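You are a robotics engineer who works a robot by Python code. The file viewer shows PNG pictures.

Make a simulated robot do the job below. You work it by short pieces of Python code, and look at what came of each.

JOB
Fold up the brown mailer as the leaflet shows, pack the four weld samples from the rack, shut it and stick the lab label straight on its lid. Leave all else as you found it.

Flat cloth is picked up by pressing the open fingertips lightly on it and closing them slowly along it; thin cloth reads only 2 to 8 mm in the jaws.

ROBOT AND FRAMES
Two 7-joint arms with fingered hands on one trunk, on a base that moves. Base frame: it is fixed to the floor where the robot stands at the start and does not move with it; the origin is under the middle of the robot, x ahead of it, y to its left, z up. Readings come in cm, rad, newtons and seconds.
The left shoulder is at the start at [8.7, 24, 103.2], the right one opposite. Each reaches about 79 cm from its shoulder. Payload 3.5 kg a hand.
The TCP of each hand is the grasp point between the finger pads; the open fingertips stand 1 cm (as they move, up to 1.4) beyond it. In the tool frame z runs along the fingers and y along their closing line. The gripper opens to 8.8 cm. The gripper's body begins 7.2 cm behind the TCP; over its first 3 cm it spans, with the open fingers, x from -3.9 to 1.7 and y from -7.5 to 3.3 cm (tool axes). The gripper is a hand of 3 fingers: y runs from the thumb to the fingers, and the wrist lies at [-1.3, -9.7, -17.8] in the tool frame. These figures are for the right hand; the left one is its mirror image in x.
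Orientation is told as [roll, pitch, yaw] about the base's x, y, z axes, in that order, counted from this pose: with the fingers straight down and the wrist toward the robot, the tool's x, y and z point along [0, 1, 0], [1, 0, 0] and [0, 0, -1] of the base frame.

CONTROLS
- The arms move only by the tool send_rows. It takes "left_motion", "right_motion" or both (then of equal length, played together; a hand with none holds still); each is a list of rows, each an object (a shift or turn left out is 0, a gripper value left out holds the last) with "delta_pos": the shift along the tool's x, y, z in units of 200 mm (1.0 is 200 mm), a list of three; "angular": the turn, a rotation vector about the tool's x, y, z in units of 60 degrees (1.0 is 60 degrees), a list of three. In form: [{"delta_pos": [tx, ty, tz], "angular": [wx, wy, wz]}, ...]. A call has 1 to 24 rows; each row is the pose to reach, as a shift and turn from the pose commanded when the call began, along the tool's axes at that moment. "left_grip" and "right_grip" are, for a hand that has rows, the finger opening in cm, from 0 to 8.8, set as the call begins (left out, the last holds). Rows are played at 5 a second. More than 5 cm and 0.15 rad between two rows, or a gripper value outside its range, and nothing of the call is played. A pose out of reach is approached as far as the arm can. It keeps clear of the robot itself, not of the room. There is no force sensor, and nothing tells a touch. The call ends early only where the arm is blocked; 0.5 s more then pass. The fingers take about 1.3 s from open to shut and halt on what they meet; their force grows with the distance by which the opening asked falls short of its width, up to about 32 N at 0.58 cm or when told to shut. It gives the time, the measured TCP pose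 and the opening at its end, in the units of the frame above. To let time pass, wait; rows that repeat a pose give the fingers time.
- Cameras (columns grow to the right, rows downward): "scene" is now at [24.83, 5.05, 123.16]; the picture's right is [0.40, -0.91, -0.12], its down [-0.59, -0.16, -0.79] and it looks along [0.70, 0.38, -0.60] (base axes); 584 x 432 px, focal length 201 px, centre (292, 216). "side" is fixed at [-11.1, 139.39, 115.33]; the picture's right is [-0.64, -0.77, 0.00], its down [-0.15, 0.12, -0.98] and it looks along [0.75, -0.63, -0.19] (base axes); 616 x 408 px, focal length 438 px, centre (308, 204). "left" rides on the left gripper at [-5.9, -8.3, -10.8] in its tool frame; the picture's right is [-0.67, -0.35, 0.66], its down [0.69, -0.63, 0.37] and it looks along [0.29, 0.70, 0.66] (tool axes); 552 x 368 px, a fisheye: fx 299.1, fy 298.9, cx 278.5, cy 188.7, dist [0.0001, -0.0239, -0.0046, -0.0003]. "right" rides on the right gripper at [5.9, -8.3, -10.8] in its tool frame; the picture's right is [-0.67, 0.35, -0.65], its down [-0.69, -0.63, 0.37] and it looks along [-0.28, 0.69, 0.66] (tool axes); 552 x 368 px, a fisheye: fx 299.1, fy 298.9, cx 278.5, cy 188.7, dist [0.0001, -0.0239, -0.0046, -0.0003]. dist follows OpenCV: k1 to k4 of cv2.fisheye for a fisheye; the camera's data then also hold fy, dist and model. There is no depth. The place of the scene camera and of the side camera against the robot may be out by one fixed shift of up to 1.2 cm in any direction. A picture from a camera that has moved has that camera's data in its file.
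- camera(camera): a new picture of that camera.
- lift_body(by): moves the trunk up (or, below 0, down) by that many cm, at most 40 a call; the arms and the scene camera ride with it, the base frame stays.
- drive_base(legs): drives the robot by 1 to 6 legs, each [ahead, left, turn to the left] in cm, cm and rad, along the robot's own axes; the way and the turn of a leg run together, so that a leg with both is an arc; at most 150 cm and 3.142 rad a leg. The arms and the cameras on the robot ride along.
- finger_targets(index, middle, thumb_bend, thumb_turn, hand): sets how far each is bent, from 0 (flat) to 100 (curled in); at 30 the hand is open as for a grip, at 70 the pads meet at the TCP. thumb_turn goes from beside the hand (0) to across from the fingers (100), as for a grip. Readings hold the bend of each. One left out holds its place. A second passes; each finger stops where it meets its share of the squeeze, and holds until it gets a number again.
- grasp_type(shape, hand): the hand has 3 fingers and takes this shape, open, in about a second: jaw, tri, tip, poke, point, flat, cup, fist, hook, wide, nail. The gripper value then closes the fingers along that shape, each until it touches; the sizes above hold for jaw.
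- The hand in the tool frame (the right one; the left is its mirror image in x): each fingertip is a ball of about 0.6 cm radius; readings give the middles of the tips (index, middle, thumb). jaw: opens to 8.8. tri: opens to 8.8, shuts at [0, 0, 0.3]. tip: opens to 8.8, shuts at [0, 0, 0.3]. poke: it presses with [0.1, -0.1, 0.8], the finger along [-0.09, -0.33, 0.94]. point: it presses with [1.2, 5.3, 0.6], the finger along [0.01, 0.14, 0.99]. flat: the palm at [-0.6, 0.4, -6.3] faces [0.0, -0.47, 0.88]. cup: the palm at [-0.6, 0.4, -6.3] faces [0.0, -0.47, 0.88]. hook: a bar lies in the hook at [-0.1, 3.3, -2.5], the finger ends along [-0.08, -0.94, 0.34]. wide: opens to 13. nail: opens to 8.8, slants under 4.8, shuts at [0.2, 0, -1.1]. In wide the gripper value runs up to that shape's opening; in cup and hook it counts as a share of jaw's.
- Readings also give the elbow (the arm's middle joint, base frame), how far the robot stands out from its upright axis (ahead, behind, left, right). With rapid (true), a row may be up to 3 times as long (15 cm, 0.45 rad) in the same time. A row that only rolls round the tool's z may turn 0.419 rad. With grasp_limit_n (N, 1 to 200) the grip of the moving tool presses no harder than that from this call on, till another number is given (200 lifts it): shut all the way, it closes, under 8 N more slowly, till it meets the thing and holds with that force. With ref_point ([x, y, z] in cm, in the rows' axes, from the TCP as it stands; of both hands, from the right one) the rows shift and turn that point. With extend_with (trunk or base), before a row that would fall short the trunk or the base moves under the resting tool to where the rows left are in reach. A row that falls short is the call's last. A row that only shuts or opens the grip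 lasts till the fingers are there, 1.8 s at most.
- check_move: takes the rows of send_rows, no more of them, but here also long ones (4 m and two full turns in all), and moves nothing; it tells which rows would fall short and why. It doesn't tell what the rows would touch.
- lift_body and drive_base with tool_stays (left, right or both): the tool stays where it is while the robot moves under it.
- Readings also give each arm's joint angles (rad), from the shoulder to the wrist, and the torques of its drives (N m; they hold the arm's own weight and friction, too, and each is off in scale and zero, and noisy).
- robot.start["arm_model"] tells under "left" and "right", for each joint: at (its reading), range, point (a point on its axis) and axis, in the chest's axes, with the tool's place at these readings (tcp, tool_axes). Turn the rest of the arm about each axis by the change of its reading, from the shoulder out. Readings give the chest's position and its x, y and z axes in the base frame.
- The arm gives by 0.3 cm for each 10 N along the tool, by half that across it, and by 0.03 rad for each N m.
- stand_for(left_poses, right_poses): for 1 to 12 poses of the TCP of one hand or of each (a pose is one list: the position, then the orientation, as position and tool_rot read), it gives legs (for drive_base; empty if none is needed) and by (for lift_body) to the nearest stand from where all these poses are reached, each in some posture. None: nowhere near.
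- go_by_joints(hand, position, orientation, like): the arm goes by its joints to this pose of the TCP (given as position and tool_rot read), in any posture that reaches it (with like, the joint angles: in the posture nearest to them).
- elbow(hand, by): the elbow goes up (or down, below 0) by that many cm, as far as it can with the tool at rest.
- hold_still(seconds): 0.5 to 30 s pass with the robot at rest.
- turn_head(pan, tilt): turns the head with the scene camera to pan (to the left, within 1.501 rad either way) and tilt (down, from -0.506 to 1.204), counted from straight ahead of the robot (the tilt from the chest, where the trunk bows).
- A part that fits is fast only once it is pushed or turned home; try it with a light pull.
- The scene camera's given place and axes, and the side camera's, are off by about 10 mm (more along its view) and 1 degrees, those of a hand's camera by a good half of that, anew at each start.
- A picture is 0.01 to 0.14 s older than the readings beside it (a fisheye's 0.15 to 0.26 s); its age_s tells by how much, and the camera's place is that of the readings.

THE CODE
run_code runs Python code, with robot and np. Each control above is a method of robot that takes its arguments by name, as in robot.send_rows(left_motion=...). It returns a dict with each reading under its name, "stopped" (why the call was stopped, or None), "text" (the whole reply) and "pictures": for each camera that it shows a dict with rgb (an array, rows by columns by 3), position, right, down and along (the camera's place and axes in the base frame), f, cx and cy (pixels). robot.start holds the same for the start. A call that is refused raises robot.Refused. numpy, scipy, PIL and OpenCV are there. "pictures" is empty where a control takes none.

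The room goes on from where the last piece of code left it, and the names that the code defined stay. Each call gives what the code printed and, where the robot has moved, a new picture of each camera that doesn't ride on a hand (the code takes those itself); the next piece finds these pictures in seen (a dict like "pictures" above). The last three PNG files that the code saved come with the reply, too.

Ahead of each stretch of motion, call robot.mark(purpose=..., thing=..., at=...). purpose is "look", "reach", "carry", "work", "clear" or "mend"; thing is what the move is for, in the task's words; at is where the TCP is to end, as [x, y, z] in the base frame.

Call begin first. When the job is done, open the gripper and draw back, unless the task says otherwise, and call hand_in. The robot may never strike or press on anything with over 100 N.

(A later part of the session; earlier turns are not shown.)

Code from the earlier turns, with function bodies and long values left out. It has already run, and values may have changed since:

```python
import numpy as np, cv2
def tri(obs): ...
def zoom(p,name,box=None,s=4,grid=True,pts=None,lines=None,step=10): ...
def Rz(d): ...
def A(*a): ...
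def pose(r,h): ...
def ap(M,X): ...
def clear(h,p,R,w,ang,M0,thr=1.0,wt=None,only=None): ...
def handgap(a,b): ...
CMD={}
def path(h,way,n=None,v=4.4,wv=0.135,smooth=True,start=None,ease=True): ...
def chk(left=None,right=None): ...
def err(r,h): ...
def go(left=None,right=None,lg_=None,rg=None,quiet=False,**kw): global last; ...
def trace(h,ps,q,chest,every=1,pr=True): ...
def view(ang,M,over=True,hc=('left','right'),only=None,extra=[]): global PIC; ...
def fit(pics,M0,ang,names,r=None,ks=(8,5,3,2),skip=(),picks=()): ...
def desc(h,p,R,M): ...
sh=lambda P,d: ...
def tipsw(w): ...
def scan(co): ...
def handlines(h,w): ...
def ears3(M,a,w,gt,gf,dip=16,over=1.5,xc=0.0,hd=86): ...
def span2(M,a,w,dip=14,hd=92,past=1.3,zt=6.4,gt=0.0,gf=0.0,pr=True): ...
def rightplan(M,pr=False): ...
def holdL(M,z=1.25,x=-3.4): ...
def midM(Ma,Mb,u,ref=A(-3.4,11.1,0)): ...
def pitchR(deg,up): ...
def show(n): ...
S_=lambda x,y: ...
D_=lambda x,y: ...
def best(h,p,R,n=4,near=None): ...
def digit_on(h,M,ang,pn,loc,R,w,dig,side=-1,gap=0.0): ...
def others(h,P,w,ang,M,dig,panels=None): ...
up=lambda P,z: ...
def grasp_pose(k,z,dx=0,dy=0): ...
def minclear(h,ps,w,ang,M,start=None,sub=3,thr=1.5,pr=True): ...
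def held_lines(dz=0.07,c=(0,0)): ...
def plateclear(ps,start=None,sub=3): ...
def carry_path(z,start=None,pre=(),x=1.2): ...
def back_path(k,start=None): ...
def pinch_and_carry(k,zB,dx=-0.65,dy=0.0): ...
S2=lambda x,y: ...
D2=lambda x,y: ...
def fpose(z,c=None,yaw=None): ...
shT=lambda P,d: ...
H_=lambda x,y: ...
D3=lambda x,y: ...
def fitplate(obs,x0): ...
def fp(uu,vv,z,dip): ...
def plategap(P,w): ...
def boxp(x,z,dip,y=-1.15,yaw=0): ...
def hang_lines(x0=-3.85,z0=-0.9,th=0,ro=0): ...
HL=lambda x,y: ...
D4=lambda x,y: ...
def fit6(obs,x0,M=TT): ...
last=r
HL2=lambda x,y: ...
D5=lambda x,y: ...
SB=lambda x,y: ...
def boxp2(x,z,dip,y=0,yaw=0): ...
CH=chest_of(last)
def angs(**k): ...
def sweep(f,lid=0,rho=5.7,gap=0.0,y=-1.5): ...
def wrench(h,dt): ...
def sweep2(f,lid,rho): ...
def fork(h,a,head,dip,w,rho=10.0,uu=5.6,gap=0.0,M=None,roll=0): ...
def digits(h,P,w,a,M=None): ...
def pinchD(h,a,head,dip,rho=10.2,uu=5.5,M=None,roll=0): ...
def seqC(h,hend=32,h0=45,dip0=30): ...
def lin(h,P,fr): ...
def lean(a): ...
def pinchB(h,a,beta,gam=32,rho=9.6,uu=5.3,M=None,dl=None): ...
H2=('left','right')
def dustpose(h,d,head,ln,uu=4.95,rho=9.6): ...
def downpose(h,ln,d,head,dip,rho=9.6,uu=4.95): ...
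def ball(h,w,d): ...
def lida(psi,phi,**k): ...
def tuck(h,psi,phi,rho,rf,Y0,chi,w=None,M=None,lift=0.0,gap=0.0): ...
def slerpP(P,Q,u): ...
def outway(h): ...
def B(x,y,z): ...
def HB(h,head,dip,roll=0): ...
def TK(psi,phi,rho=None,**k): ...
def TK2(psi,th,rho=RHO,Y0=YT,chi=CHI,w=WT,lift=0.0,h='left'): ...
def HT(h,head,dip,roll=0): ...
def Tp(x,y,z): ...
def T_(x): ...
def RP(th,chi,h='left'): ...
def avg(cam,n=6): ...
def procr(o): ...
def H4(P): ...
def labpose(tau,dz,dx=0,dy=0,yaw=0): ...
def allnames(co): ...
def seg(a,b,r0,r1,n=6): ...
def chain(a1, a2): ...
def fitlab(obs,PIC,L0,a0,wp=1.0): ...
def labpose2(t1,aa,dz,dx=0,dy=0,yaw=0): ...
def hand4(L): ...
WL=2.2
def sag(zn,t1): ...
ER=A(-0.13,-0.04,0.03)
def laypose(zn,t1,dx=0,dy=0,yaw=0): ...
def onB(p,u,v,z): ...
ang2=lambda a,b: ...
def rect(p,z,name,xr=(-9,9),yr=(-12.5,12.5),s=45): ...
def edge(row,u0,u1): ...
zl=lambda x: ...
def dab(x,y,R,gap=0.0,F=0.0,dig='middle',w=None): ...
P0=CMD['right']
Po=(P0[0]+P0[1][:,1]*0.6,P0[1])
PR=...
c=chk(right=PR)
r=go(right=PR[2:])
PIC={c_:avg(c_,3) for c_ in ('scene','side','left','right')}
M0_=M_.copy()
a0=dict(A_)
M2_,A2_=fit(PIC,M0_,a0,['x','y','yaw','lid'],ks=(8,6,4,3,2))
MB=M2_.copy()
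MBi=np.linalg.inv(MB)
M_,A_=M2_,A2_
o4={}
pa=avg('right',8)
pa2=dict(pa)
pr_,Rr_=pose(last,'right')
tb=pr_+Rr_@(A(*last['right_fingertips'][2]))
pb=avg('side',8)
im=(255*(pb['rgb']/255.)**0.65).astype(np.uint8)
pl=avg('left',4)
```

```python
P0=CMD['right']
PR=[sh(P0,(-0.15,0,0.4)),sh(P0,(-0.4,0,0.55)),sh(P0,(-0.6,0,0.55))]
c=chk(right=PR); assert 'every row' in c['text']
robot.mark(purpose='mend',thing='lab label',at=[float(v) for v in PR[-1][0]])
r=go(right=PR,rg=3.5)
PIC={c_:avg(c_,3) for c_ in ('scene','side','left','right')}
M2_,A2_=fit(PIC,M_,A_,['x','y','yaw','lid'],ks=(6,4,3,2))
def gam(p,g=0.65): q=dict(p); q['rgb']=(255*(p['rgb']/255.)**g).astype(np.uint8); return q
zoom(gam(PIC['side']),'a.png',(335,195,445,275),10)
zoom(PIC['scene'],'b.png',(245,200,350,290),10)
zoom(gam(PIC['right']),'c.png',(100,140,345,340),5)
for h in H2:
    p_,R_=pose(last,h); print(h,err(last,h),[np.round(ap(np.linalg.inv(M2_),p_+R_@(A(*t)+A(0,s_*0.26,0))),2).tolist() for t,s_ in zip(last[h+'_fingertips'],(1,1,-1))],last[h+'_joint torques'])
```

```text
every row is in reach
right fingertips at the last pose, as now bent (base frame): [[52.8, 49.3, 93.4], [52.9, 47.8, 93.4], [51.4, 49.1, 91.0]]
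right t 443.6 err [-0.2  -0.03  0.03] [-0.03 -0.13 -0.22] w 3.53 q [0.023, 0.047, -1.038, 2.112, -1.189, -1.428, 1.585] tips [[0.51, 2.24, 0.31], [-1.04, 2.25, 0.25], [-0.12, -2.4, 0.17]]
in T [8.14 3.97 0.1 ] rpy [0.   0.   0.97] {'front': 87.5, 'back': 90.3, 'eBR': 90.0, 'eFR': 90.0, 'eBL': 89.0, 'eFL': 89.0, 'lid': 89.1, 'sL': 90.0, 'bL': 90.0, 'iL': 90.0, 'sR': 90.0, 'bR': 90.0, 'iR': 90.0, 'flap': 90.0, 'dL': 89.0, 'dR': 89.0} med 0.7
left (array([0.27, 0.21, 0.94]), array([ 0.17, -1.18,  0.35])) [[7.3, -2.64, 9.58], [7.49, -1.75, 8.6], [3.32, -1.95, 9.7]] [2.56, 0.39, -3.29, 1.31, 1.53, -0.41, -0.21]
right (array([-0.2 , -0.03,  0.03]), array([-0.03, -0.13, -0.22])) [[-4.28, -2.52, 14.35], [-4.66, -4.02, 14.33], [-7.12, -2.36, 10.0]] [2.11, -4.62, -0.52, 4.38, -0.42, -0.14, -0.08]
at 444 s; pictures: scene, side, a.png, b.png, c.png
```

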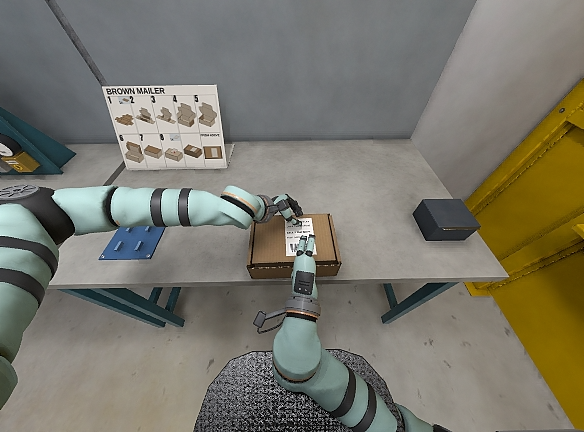

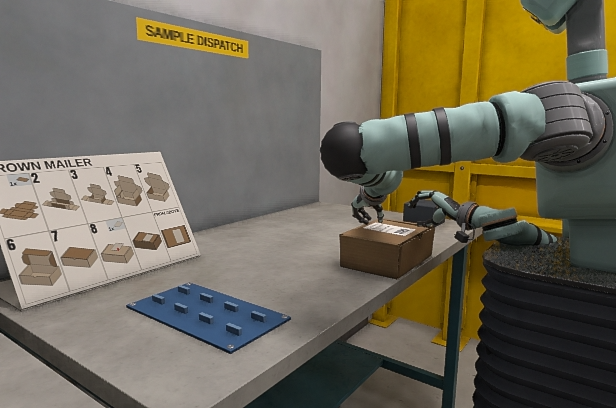

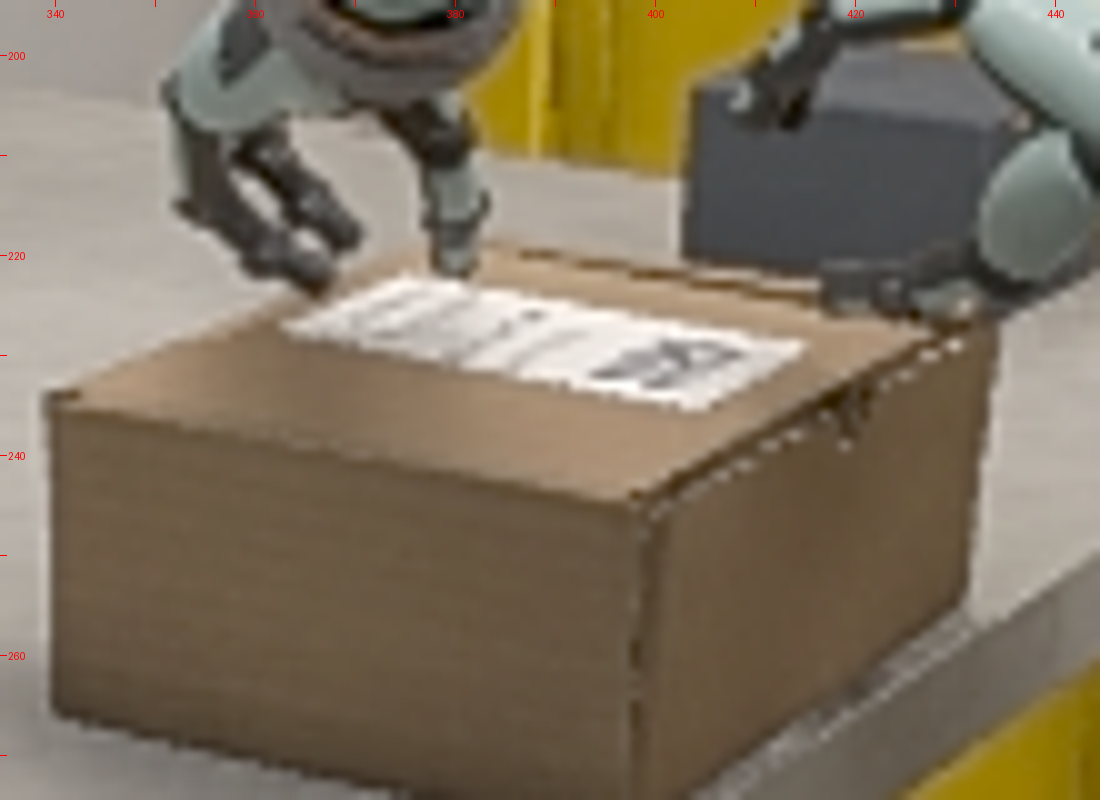

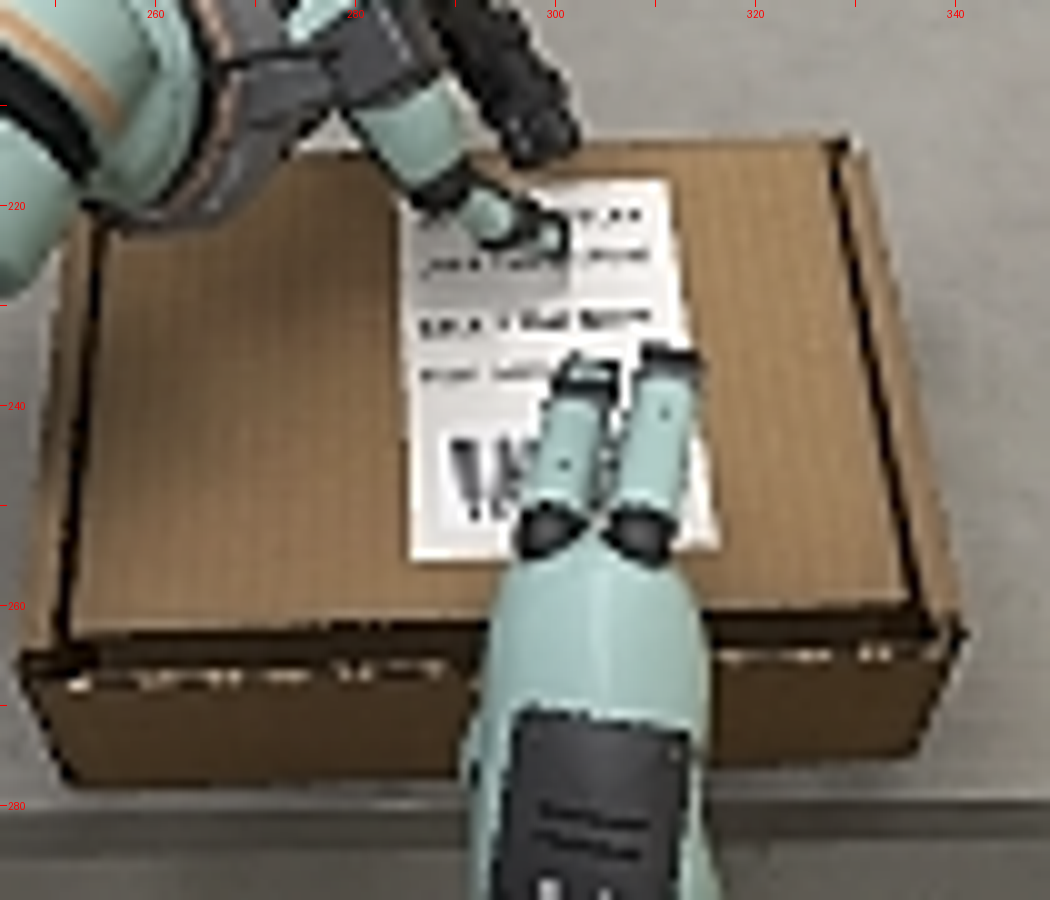

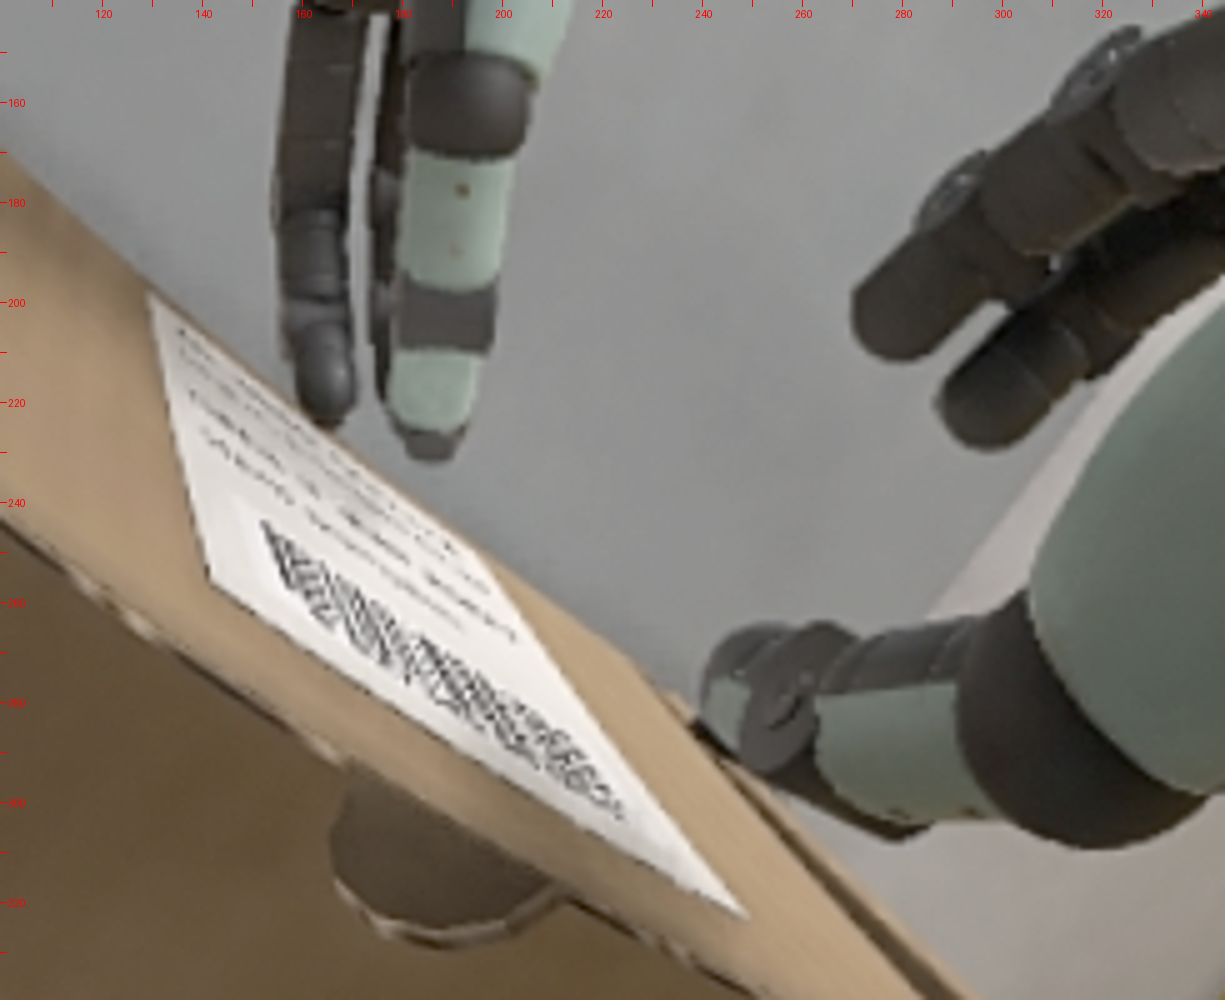

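```python
MB=M2_.copy(); MBi=np.linalg.inv(MB); ML=MB; M_,A_=M2_,A2_
ER=A(-0.15,0.0,0.0); WR=5.0
def thumbR(x,y,z,dip,head=-3):
    R=HB('right',head,dip,90); return B(x,y,z)-R@ball('right',WR,'thumb')-ER,R
PR=path('right',[thumbR(-8.9,-1.9,9.6,35,-5),thumbR(-9.5,-1.0,7.6,40,-3),thumbR(-9.1,-0.2,5.3,44,0)],n=6)
minclear('right',PR,WR,lida(1,90),MB,thr=2.5,start=(CMD['right'][0]+A(0,0,0.0),CMD['right'][1]))
push=[thumbR(x,-0.2,5.3,44,0) for x in (-8.6,-8.0,-7.3,-6.6,-5.9,-5.3,-5.0)]
R2=RP(4,35)
PL=path('left',[(CMD['left'][0]+A(0,0,1.8),CMD['left'][1]),(B(5.5,0.5,12.0),R2)],n=6)
print([handgap((*P,WL),(*Q,WR)) for P,Q in zip(PL,PR)], handgap((*PL[-1],WL),(*push[-1],WR)))
trace('right',PR+push,np.array(last['right_joint angles']),CH,every=3)
c=chk(left=PL+[PL[-1]]*len(push),right=PR+push)
print(clear('right',*thumbR(-8.35,-0.2,5.3,44,0),WR,lida(1,90),MB,3))
```

```text
right 5.0 {'front': (0.4, 'thumb', 5), 'lid': (0.62, 'thumb', 0), 'flap': (0.62, 'thumb', 0)}
[(6.0, 'cam', 'index'), (6.1, 'thumb', 'index'), (6.3, 'thumb', 'index'), (6.6, 'thumb', 'index'), (6.9, 'thumb', 'index'), (7.0, 'thumb', 'index')] (3.2, 'thumb', 'index')
    0 e 0.0 0.00 [ 0.04  0.07 -1.05  2.14 -1.15 -1.42  1.55] m 0.38 elb [-32. -20.   4.] wr [-18.   3.  14.]
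    3 e 0.0 0.00 [ 0.02  0.11 -1.07  2.21 -0.97 -1.39  1.41] m 0.30 elb [-32. -21.   4.] wr [-19.   2.  15.]
    6 e 0.0 0.00 [ 0.05  0.12 -1.04  2.16 -0.84 -1.36  1.4 ] m 0.35 elb [-31. -21.   4.] wr [-18.   2.  13.]
    9 e 0.0 0.00 [ 0.11  0.12 -1.    2.13 -0.79 -1.36  1.4 ] m 0.38 elb [-29. -21.   4.] wr [-16.   2.  13.]
    12 e 0.0 0.00 [ 0.16  0.12 -0.97  2.1  -0.74 -1.36  1.4 ] m 0.41 elb [-28. -21.   4.] wr [-14.   2.  13.]
every row is in reach
left fingertips at the last pose, as now bent (base frame): [[64.0, 54.5, 92.4], [64.1, 55.7, 91.5], [60.5, 54.1, 92.0]]
right fingertips at the last pose, as now bent (base frame): [[55.9, 52.8, 89.5], [56.3, 51.4, 89.5], [52.8, 51.4, 86.2]]
{'front': (-0.35, 'thumb'), 'lid': (1.03, 'index'), 'flap': (0.02, 'thumb')}
at 444 s; pictures: scene, side
```

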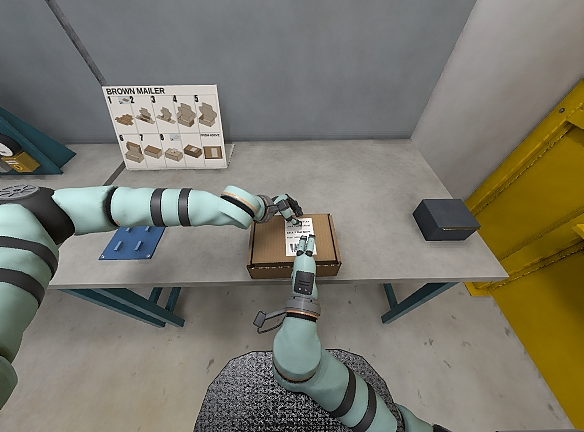

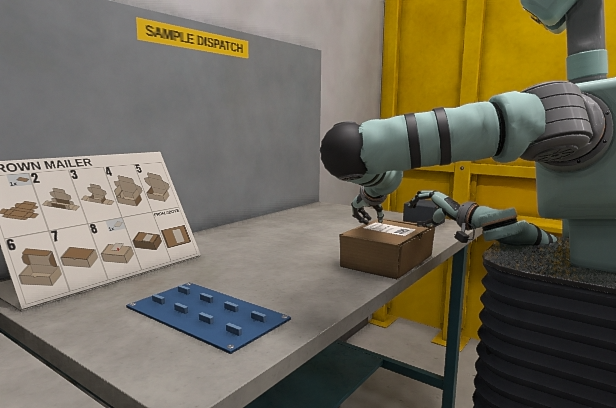

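```python
PR=path('right',[thumbR(-9.1,-1.9,9.8,35,-5),thumbR(-9.9,-1.0,7.8,40,-3),thumbR(-9.4,-0.2,5.4,44,0)],n=6)
c=chk(left=PL,right=PR); assert 'every row' in c['text']
robot.mark(purpose='mend',thing='brown mailer',at=[float(v) for v in PR[-1][0]])
r=go(left=PL,right=PR,rg=WR)
print(last['left_joint torques'])
PIC={c_:avg(c_,3) for c_ in ('scene','side','left','right')}
M2_,A2_=fit(PIC,M_,A_,['x','y','yaw','lid','back','front'],ks=(6,4,3,2))
zoom(gam(PIC['side']),'a.png',(335,195,445,285),10)
zoom(PIC['scene'],'b.png',(240,200,350,290),10)
zoom(gam(PIC['right'],0.75),'c.png',(0,0,552,368),2.2)
```

```text
every row is in reach
left fingertips at the last pose, as now bent (base frame): [[64.0, 54.5, 92.4], [64.1, 55.7, 91.5], [60.5, 54.1, 92.0]]
right fingertips at the last pose, as now bent (base frame): [[51.7, 51.7, 89.6], [52.0, 50.3, 89.6], [48.6, 50.3, 86.3]]
left t 445.9 err [0.07 0.03 0.19] [-0.38  0.07  0.06] w 2.32 q [1.353, 0.916, -1.386, 2.108, 0.754, -1.091, 2.37] tips [[-0.45, 1.72, 0.28], [0.95, 1.74, 0.37], [0.03, -1.77, 0.16]]
right t 445.9 err [-0.24  0.07  0.04] [ 0.23  0.05 -0.07] w 4.86 q [-0.005, 0.108, -1.047, 2.185, -0.894, -1.319, 1.375] tips [[0.48, 3.13, 0.31], [-0.96, 3.04, 0.28], [0.02, -3.24, 0.26]]
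[9.59, 2.24, 4.02, 1.55, -0.29, 0.1, 0.05]
in T [7.96 4.13 0.1 ] rpy [0.   0.   0.66] {'front': 90.4, 'back': 85.2, 'eBR': 90.0, 'eFR': 90.0, 'eBL': 89.0, 'eFL': 89.0, 'lid': 93.8, 'sL': 90.0, 'bL': 90.0, 'iL': 90.0, 'sR': 90.0, 'bR': 90.0, 'iR': 90.0, 'flap': 90.0, 'dL': 89.0, 'dR': 89.0} med 0.56
at 446 s; pictures: scene, side, a.png, b.png, c.png
```

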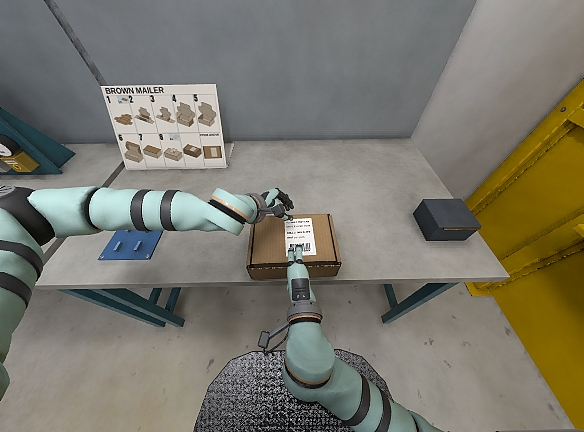

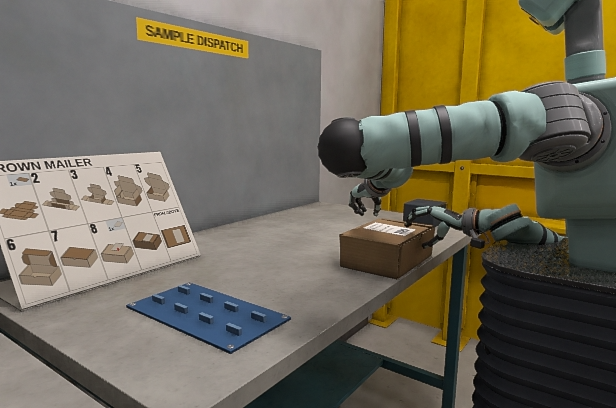

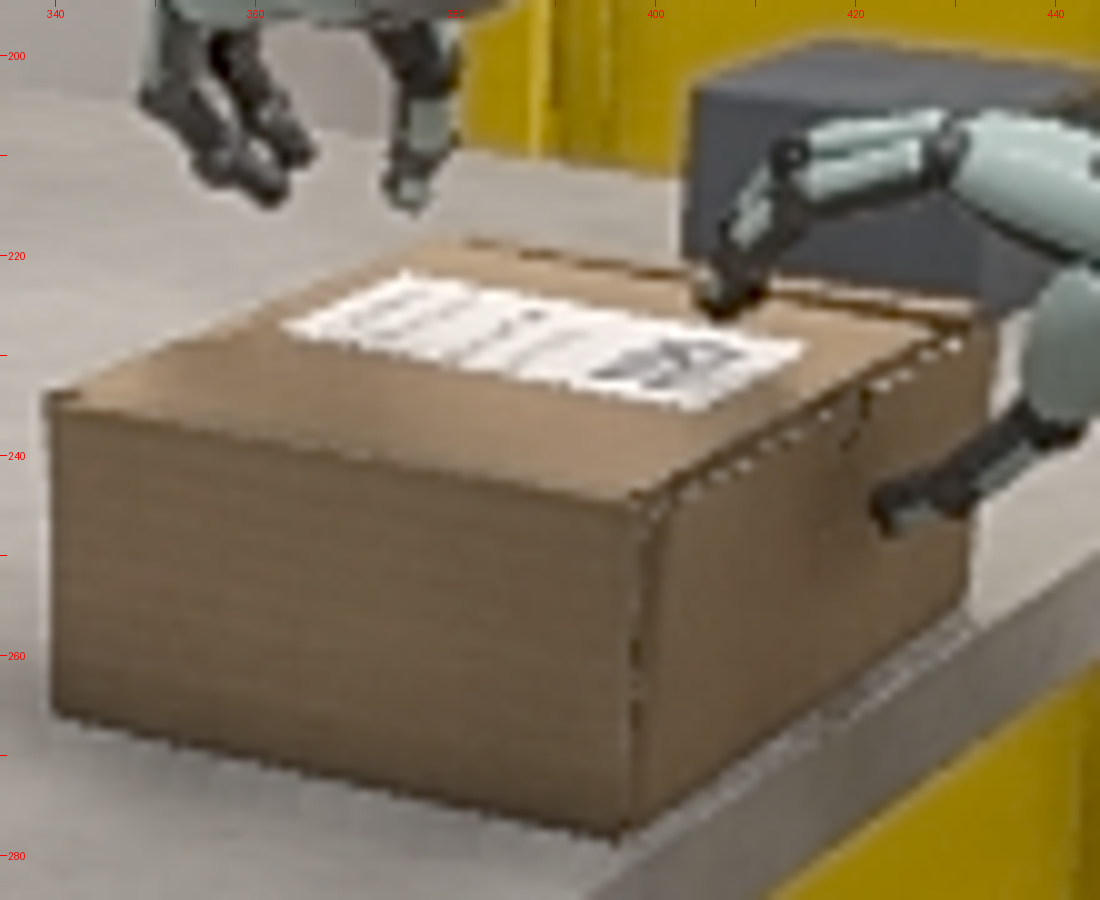

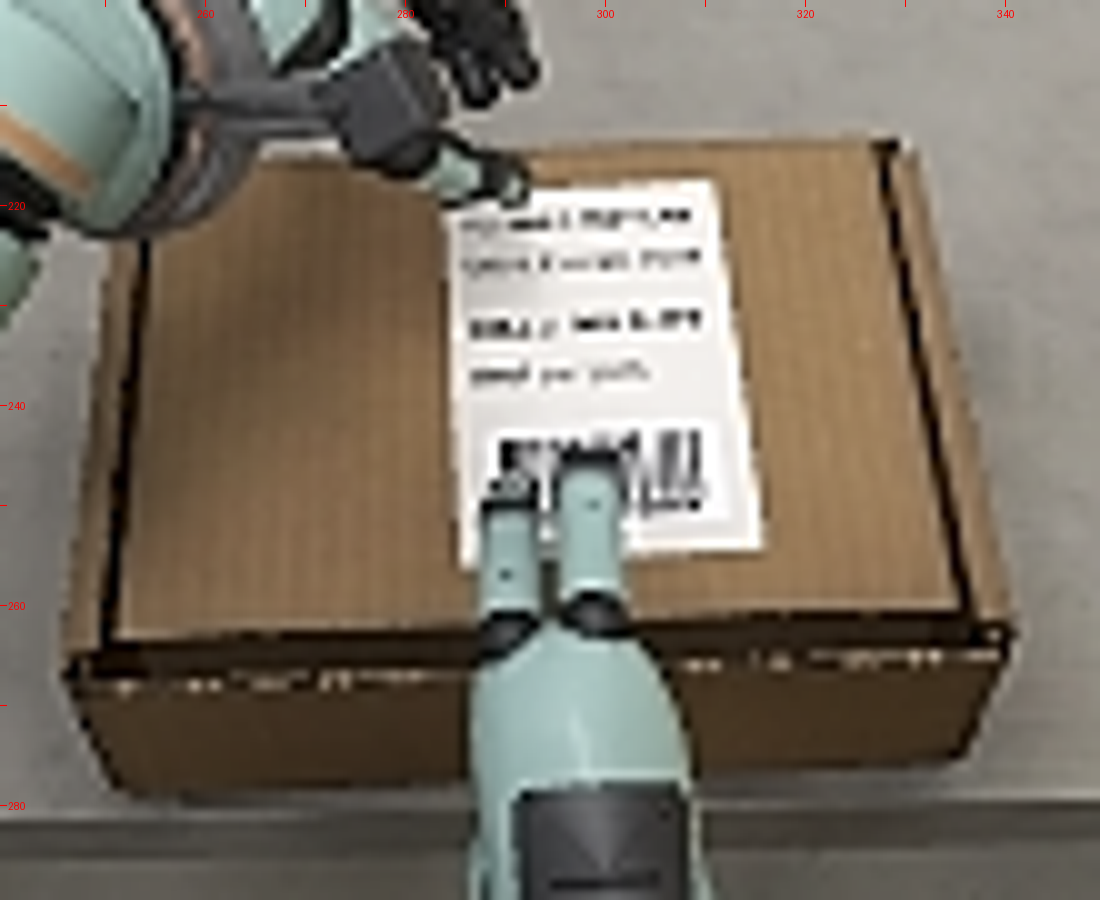

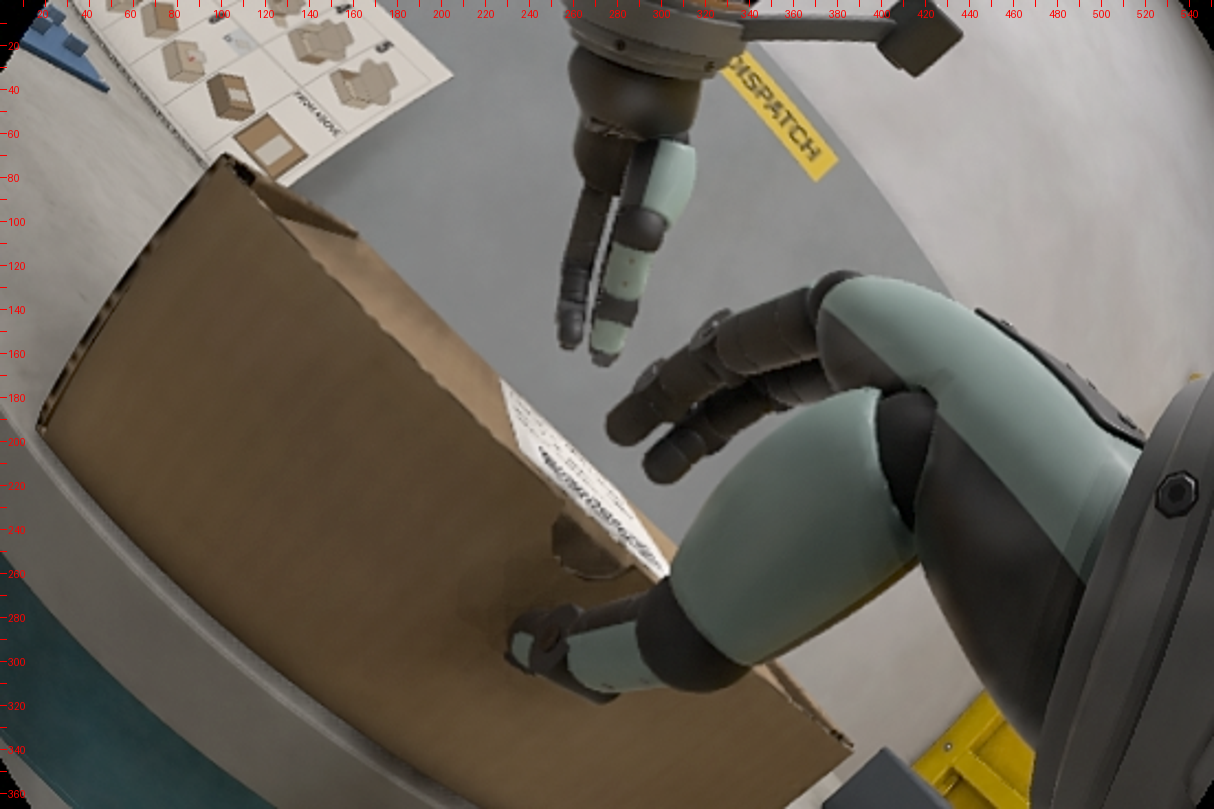

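```python
a0=dict(A_); a0.update(front=88,back=86,lid=94)
M2_,A2_=fit(PIC,M2_,a0,['x','y','yaw','lid','back'],ks=(4,3,2))
view(A2_,M2_,hc=('left','right'))
MB=M2_.copy(); MBi=np.linalg.inv(MB); ML=MB; M_,A_=M2_,A2_
DX=3.2
R3=RP(-24,30)
def fingL(x,y,z,R=R3): return B(x,y,z)-R@ball('left',WL,'middle')-A(0.08,0.05,0.1),R
P=fingL(DX+8.3,0.2,6.9); MN=MB.copy(); MN[:3,3]=B(DX,0,0)
print([np.round(ap(np.linalg.inv(MN),P[0]+R3@ball('left',WL,d_)),2).tolist() for d_ in ('index','middle','thumb')],clear('left',*P,WL,lida(-1,90),MN,2.5),desc('left',*P,MB))
```

```text
in T [8.02 4.14 0.1 ] rpy [0.   0.   0.68] {'front': 88.0, 'back': 85.6, 'eBR': 90.0, 'eFR': 90.0, 'eBL': 89.0, 'eFL': 89.0, 'lid': 93.5, 'sL': 90.0, 'bL': 90.0, 'iL': 90.0, 'sR': 90.0, 'bR': 90.0, 'iR': 90.0, 'flap': 90.0, 'dL': 89.0, 'dR': 89.0} med 0.57
[[8.47, -1.02, 7.43], [8.21, 0.17, 6.8], [4.75, -0.56, 8.86]] {'back': (-0.02, 'middle'), 'lid': (0.09, 'thumb')} ('head -125 dip 52 y', array([ 0.91,  0.  , -0.41]), 'wr', array([15., 14., 26.]))
at 446 s; pictures: a.png, b.png, c.png
```

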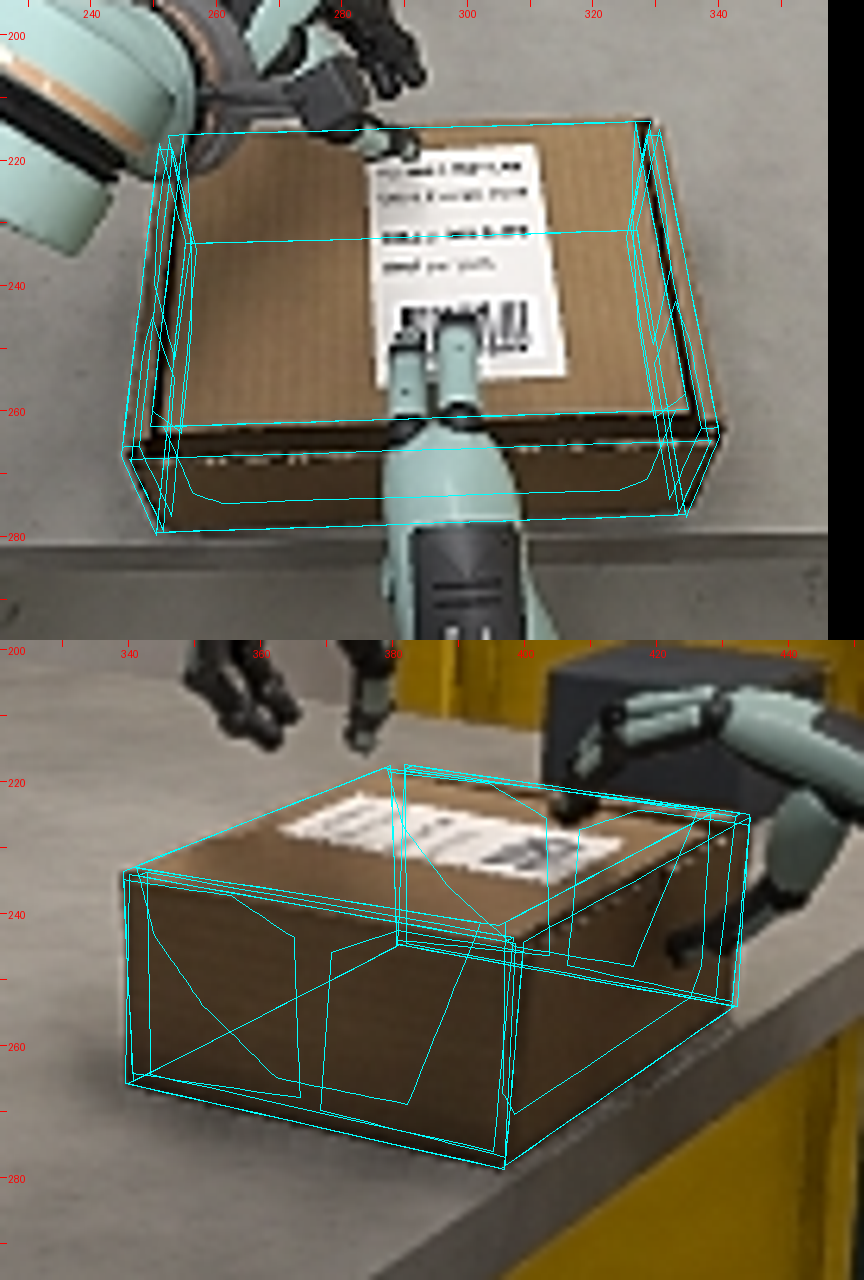

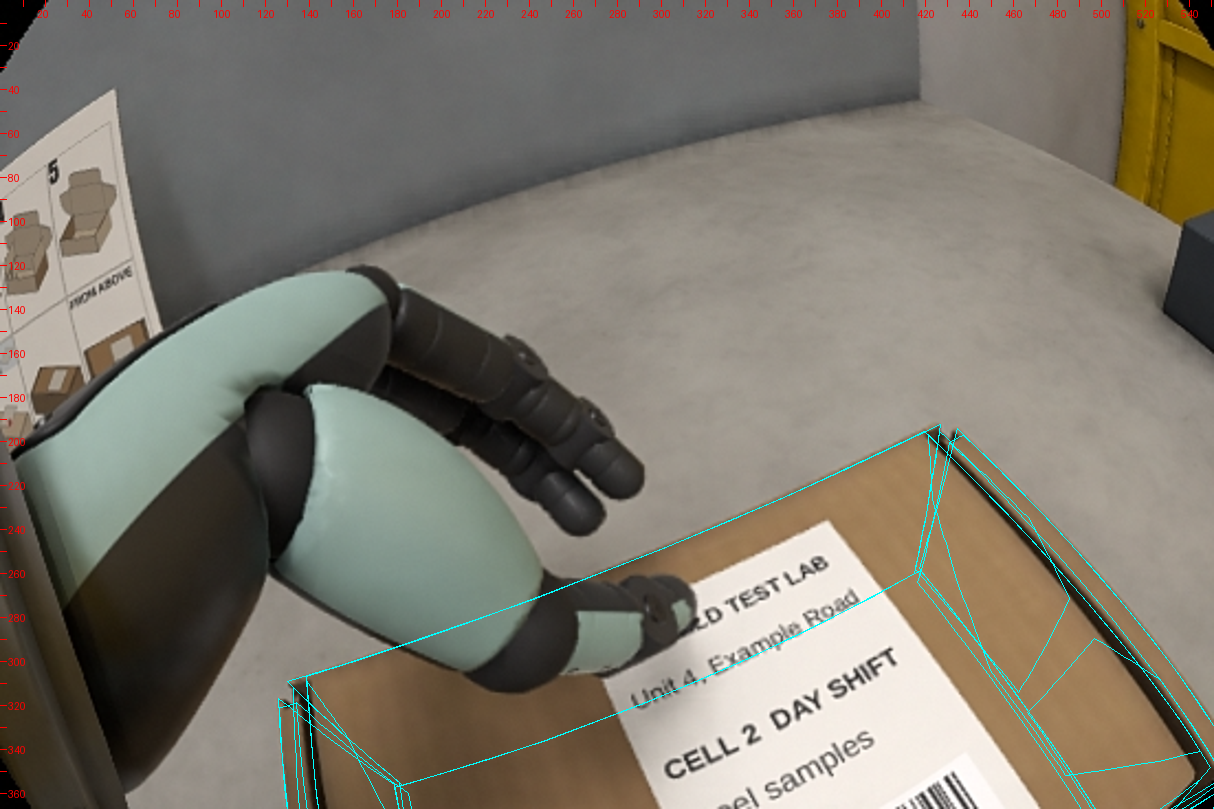

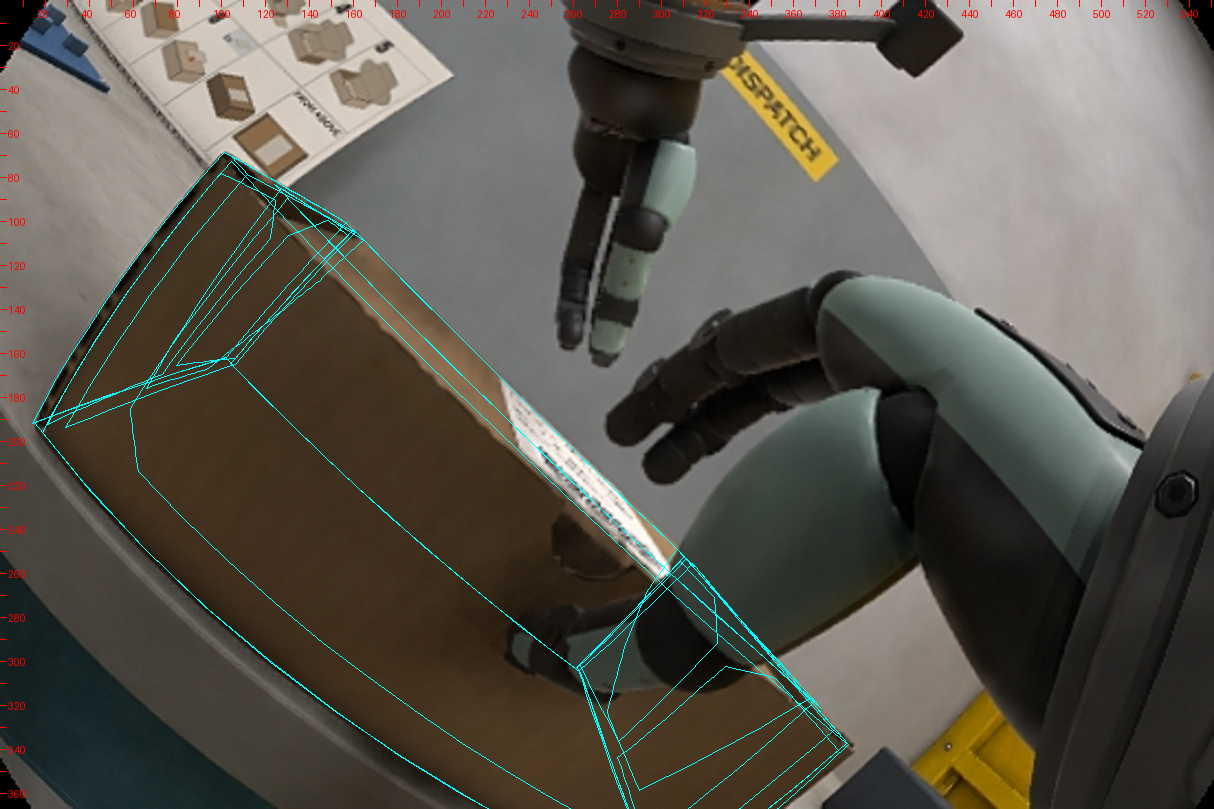

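```python
W5=5.0; R3=RP(-19,30)
def fingL(x,y,z,R=None): R=R3 if R is None else R; return B(x,y,z)-R@ball('left',W5,'middle')-A(0.08,0.05,0.1),R
P=fingL(DX+8.25,0.4,7.05)
print([np.round(ap(np.linalg.inv(MN),P[0]+R3@ball('left',W5,d_)),2).tolist() for d_ in ('index','middle','thumb')],clear('left',*P,W5,lida(-1,90),MN,2.5))
PL=path('left',[fingL(DX+8.3,0.5,9.8,RP(-12,32)),fingL(DX+8.5,0.4,7.05)],n=5)
PL=PL+[PL[-1]]*2+[fingL(DX+x,0.4,7.05) for x in (8.4,8.2,7.95,7.75)]
PR=[thumbR(x,-0.2,5.4,44,0) for x in (-9.1,-8.7,-8.3,-7.8,-7.1,-6.4,-5.7,-5.15,-4.8,-4.6,-4.5)]
print(len(PL),len(PR),[handgap((*P,W5),(*Q,WR))[0] for P,Q in zip(PL,PR)])
minclear('left',PL[:5],W5,A_,MB,thr=2)
c=chk(left=PL,right=PR); assert 'every row' in c['text']
robot.mark(purpose='mend',thing='brown mailer',at=[float(v) for v in PR[-1][0]])
r=go(left=PL,right=PR,lg_=W5)
PIC={c_:avg(c_,3) for c_ in ('scene','side','left','right')}
a0=dict(A_); a0.update(front=89,back=90,lid=90)
M2_,A2_=fit(PIC,MN,a0,['x','y','yaw','lid','back','front'],ks=(8,6,4,3,2))
view(A2_,M2_,hc=('left','right'))
```

```text
[[8.35, -0.8, 7.63], [8.16, 0.37, 6.95], [1.93, -0.33, 9.65]] {'back': (-0.07, 'middle'), 'lid': (0.18, 'index')}
11 11 [6.5, 7.3, 7.6, 7.4, 6.8, 6.2, 5.5, 4.8, 4.3, 3.8, 3.5]
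left 5.0 {'lid': (0.85, 'thumb', 4)}
every row is in reach
left fingertips at the last pose, as now bent (base frame): [[66.3, 54.5, 88.4], [65.8, 55.6, 87.7], [62.9, 54.2, 89.4]]
right fingertips at the last pose, as now bent (base frame): [[56.8, 53.2, 90.2], [57.2, 51.8, 90.2], [52.6, 51.7, 85.7]]
left t 448.6 err [0.21 0.19 0.08] [ 0.03 -0.21  0.04] w 5.09 q [1.543, 0.805, -1.524, 1.735, 1.452, -0.915, 1.925] tips [[-0.51, 3.23, 0.32], [0.97, 3.4, 0.37], [0.06, -3.19, 0.23]]
right t 448.6 err [-0.46 -0.02  0.1 ] [ 0.08  0.48 -0.11] w 5.15 q [0.086, 0.056, -0.93, 2.105, -0.799, -1.274, 1.321] tips [[0.48, 3.13, 0.31], [-0.96, 3.04, 0.28], [0.01, -3.43, 0.22]]
in T [10.95  4.1   0.1 ] rpy [0.   0.   1.21] {'front': 92.1, 'back': 88.6, 'eBR': 90.0, 'eFR': 90.0, 'eBL': 89.0, 'eFL': 89.0, 'lid': 90.7, 'sL': 90.0, 'bL': 90.0, 'iL': 90.0, 'sR': 90.0, 'bR': 90.0, 'iR': 90.0, 'flap': 90.0, 'dL': 89.0, 'dR': 89.0} med 0.6
at 449 s; pictures: scene, side, a.png, b.png, c.png
```

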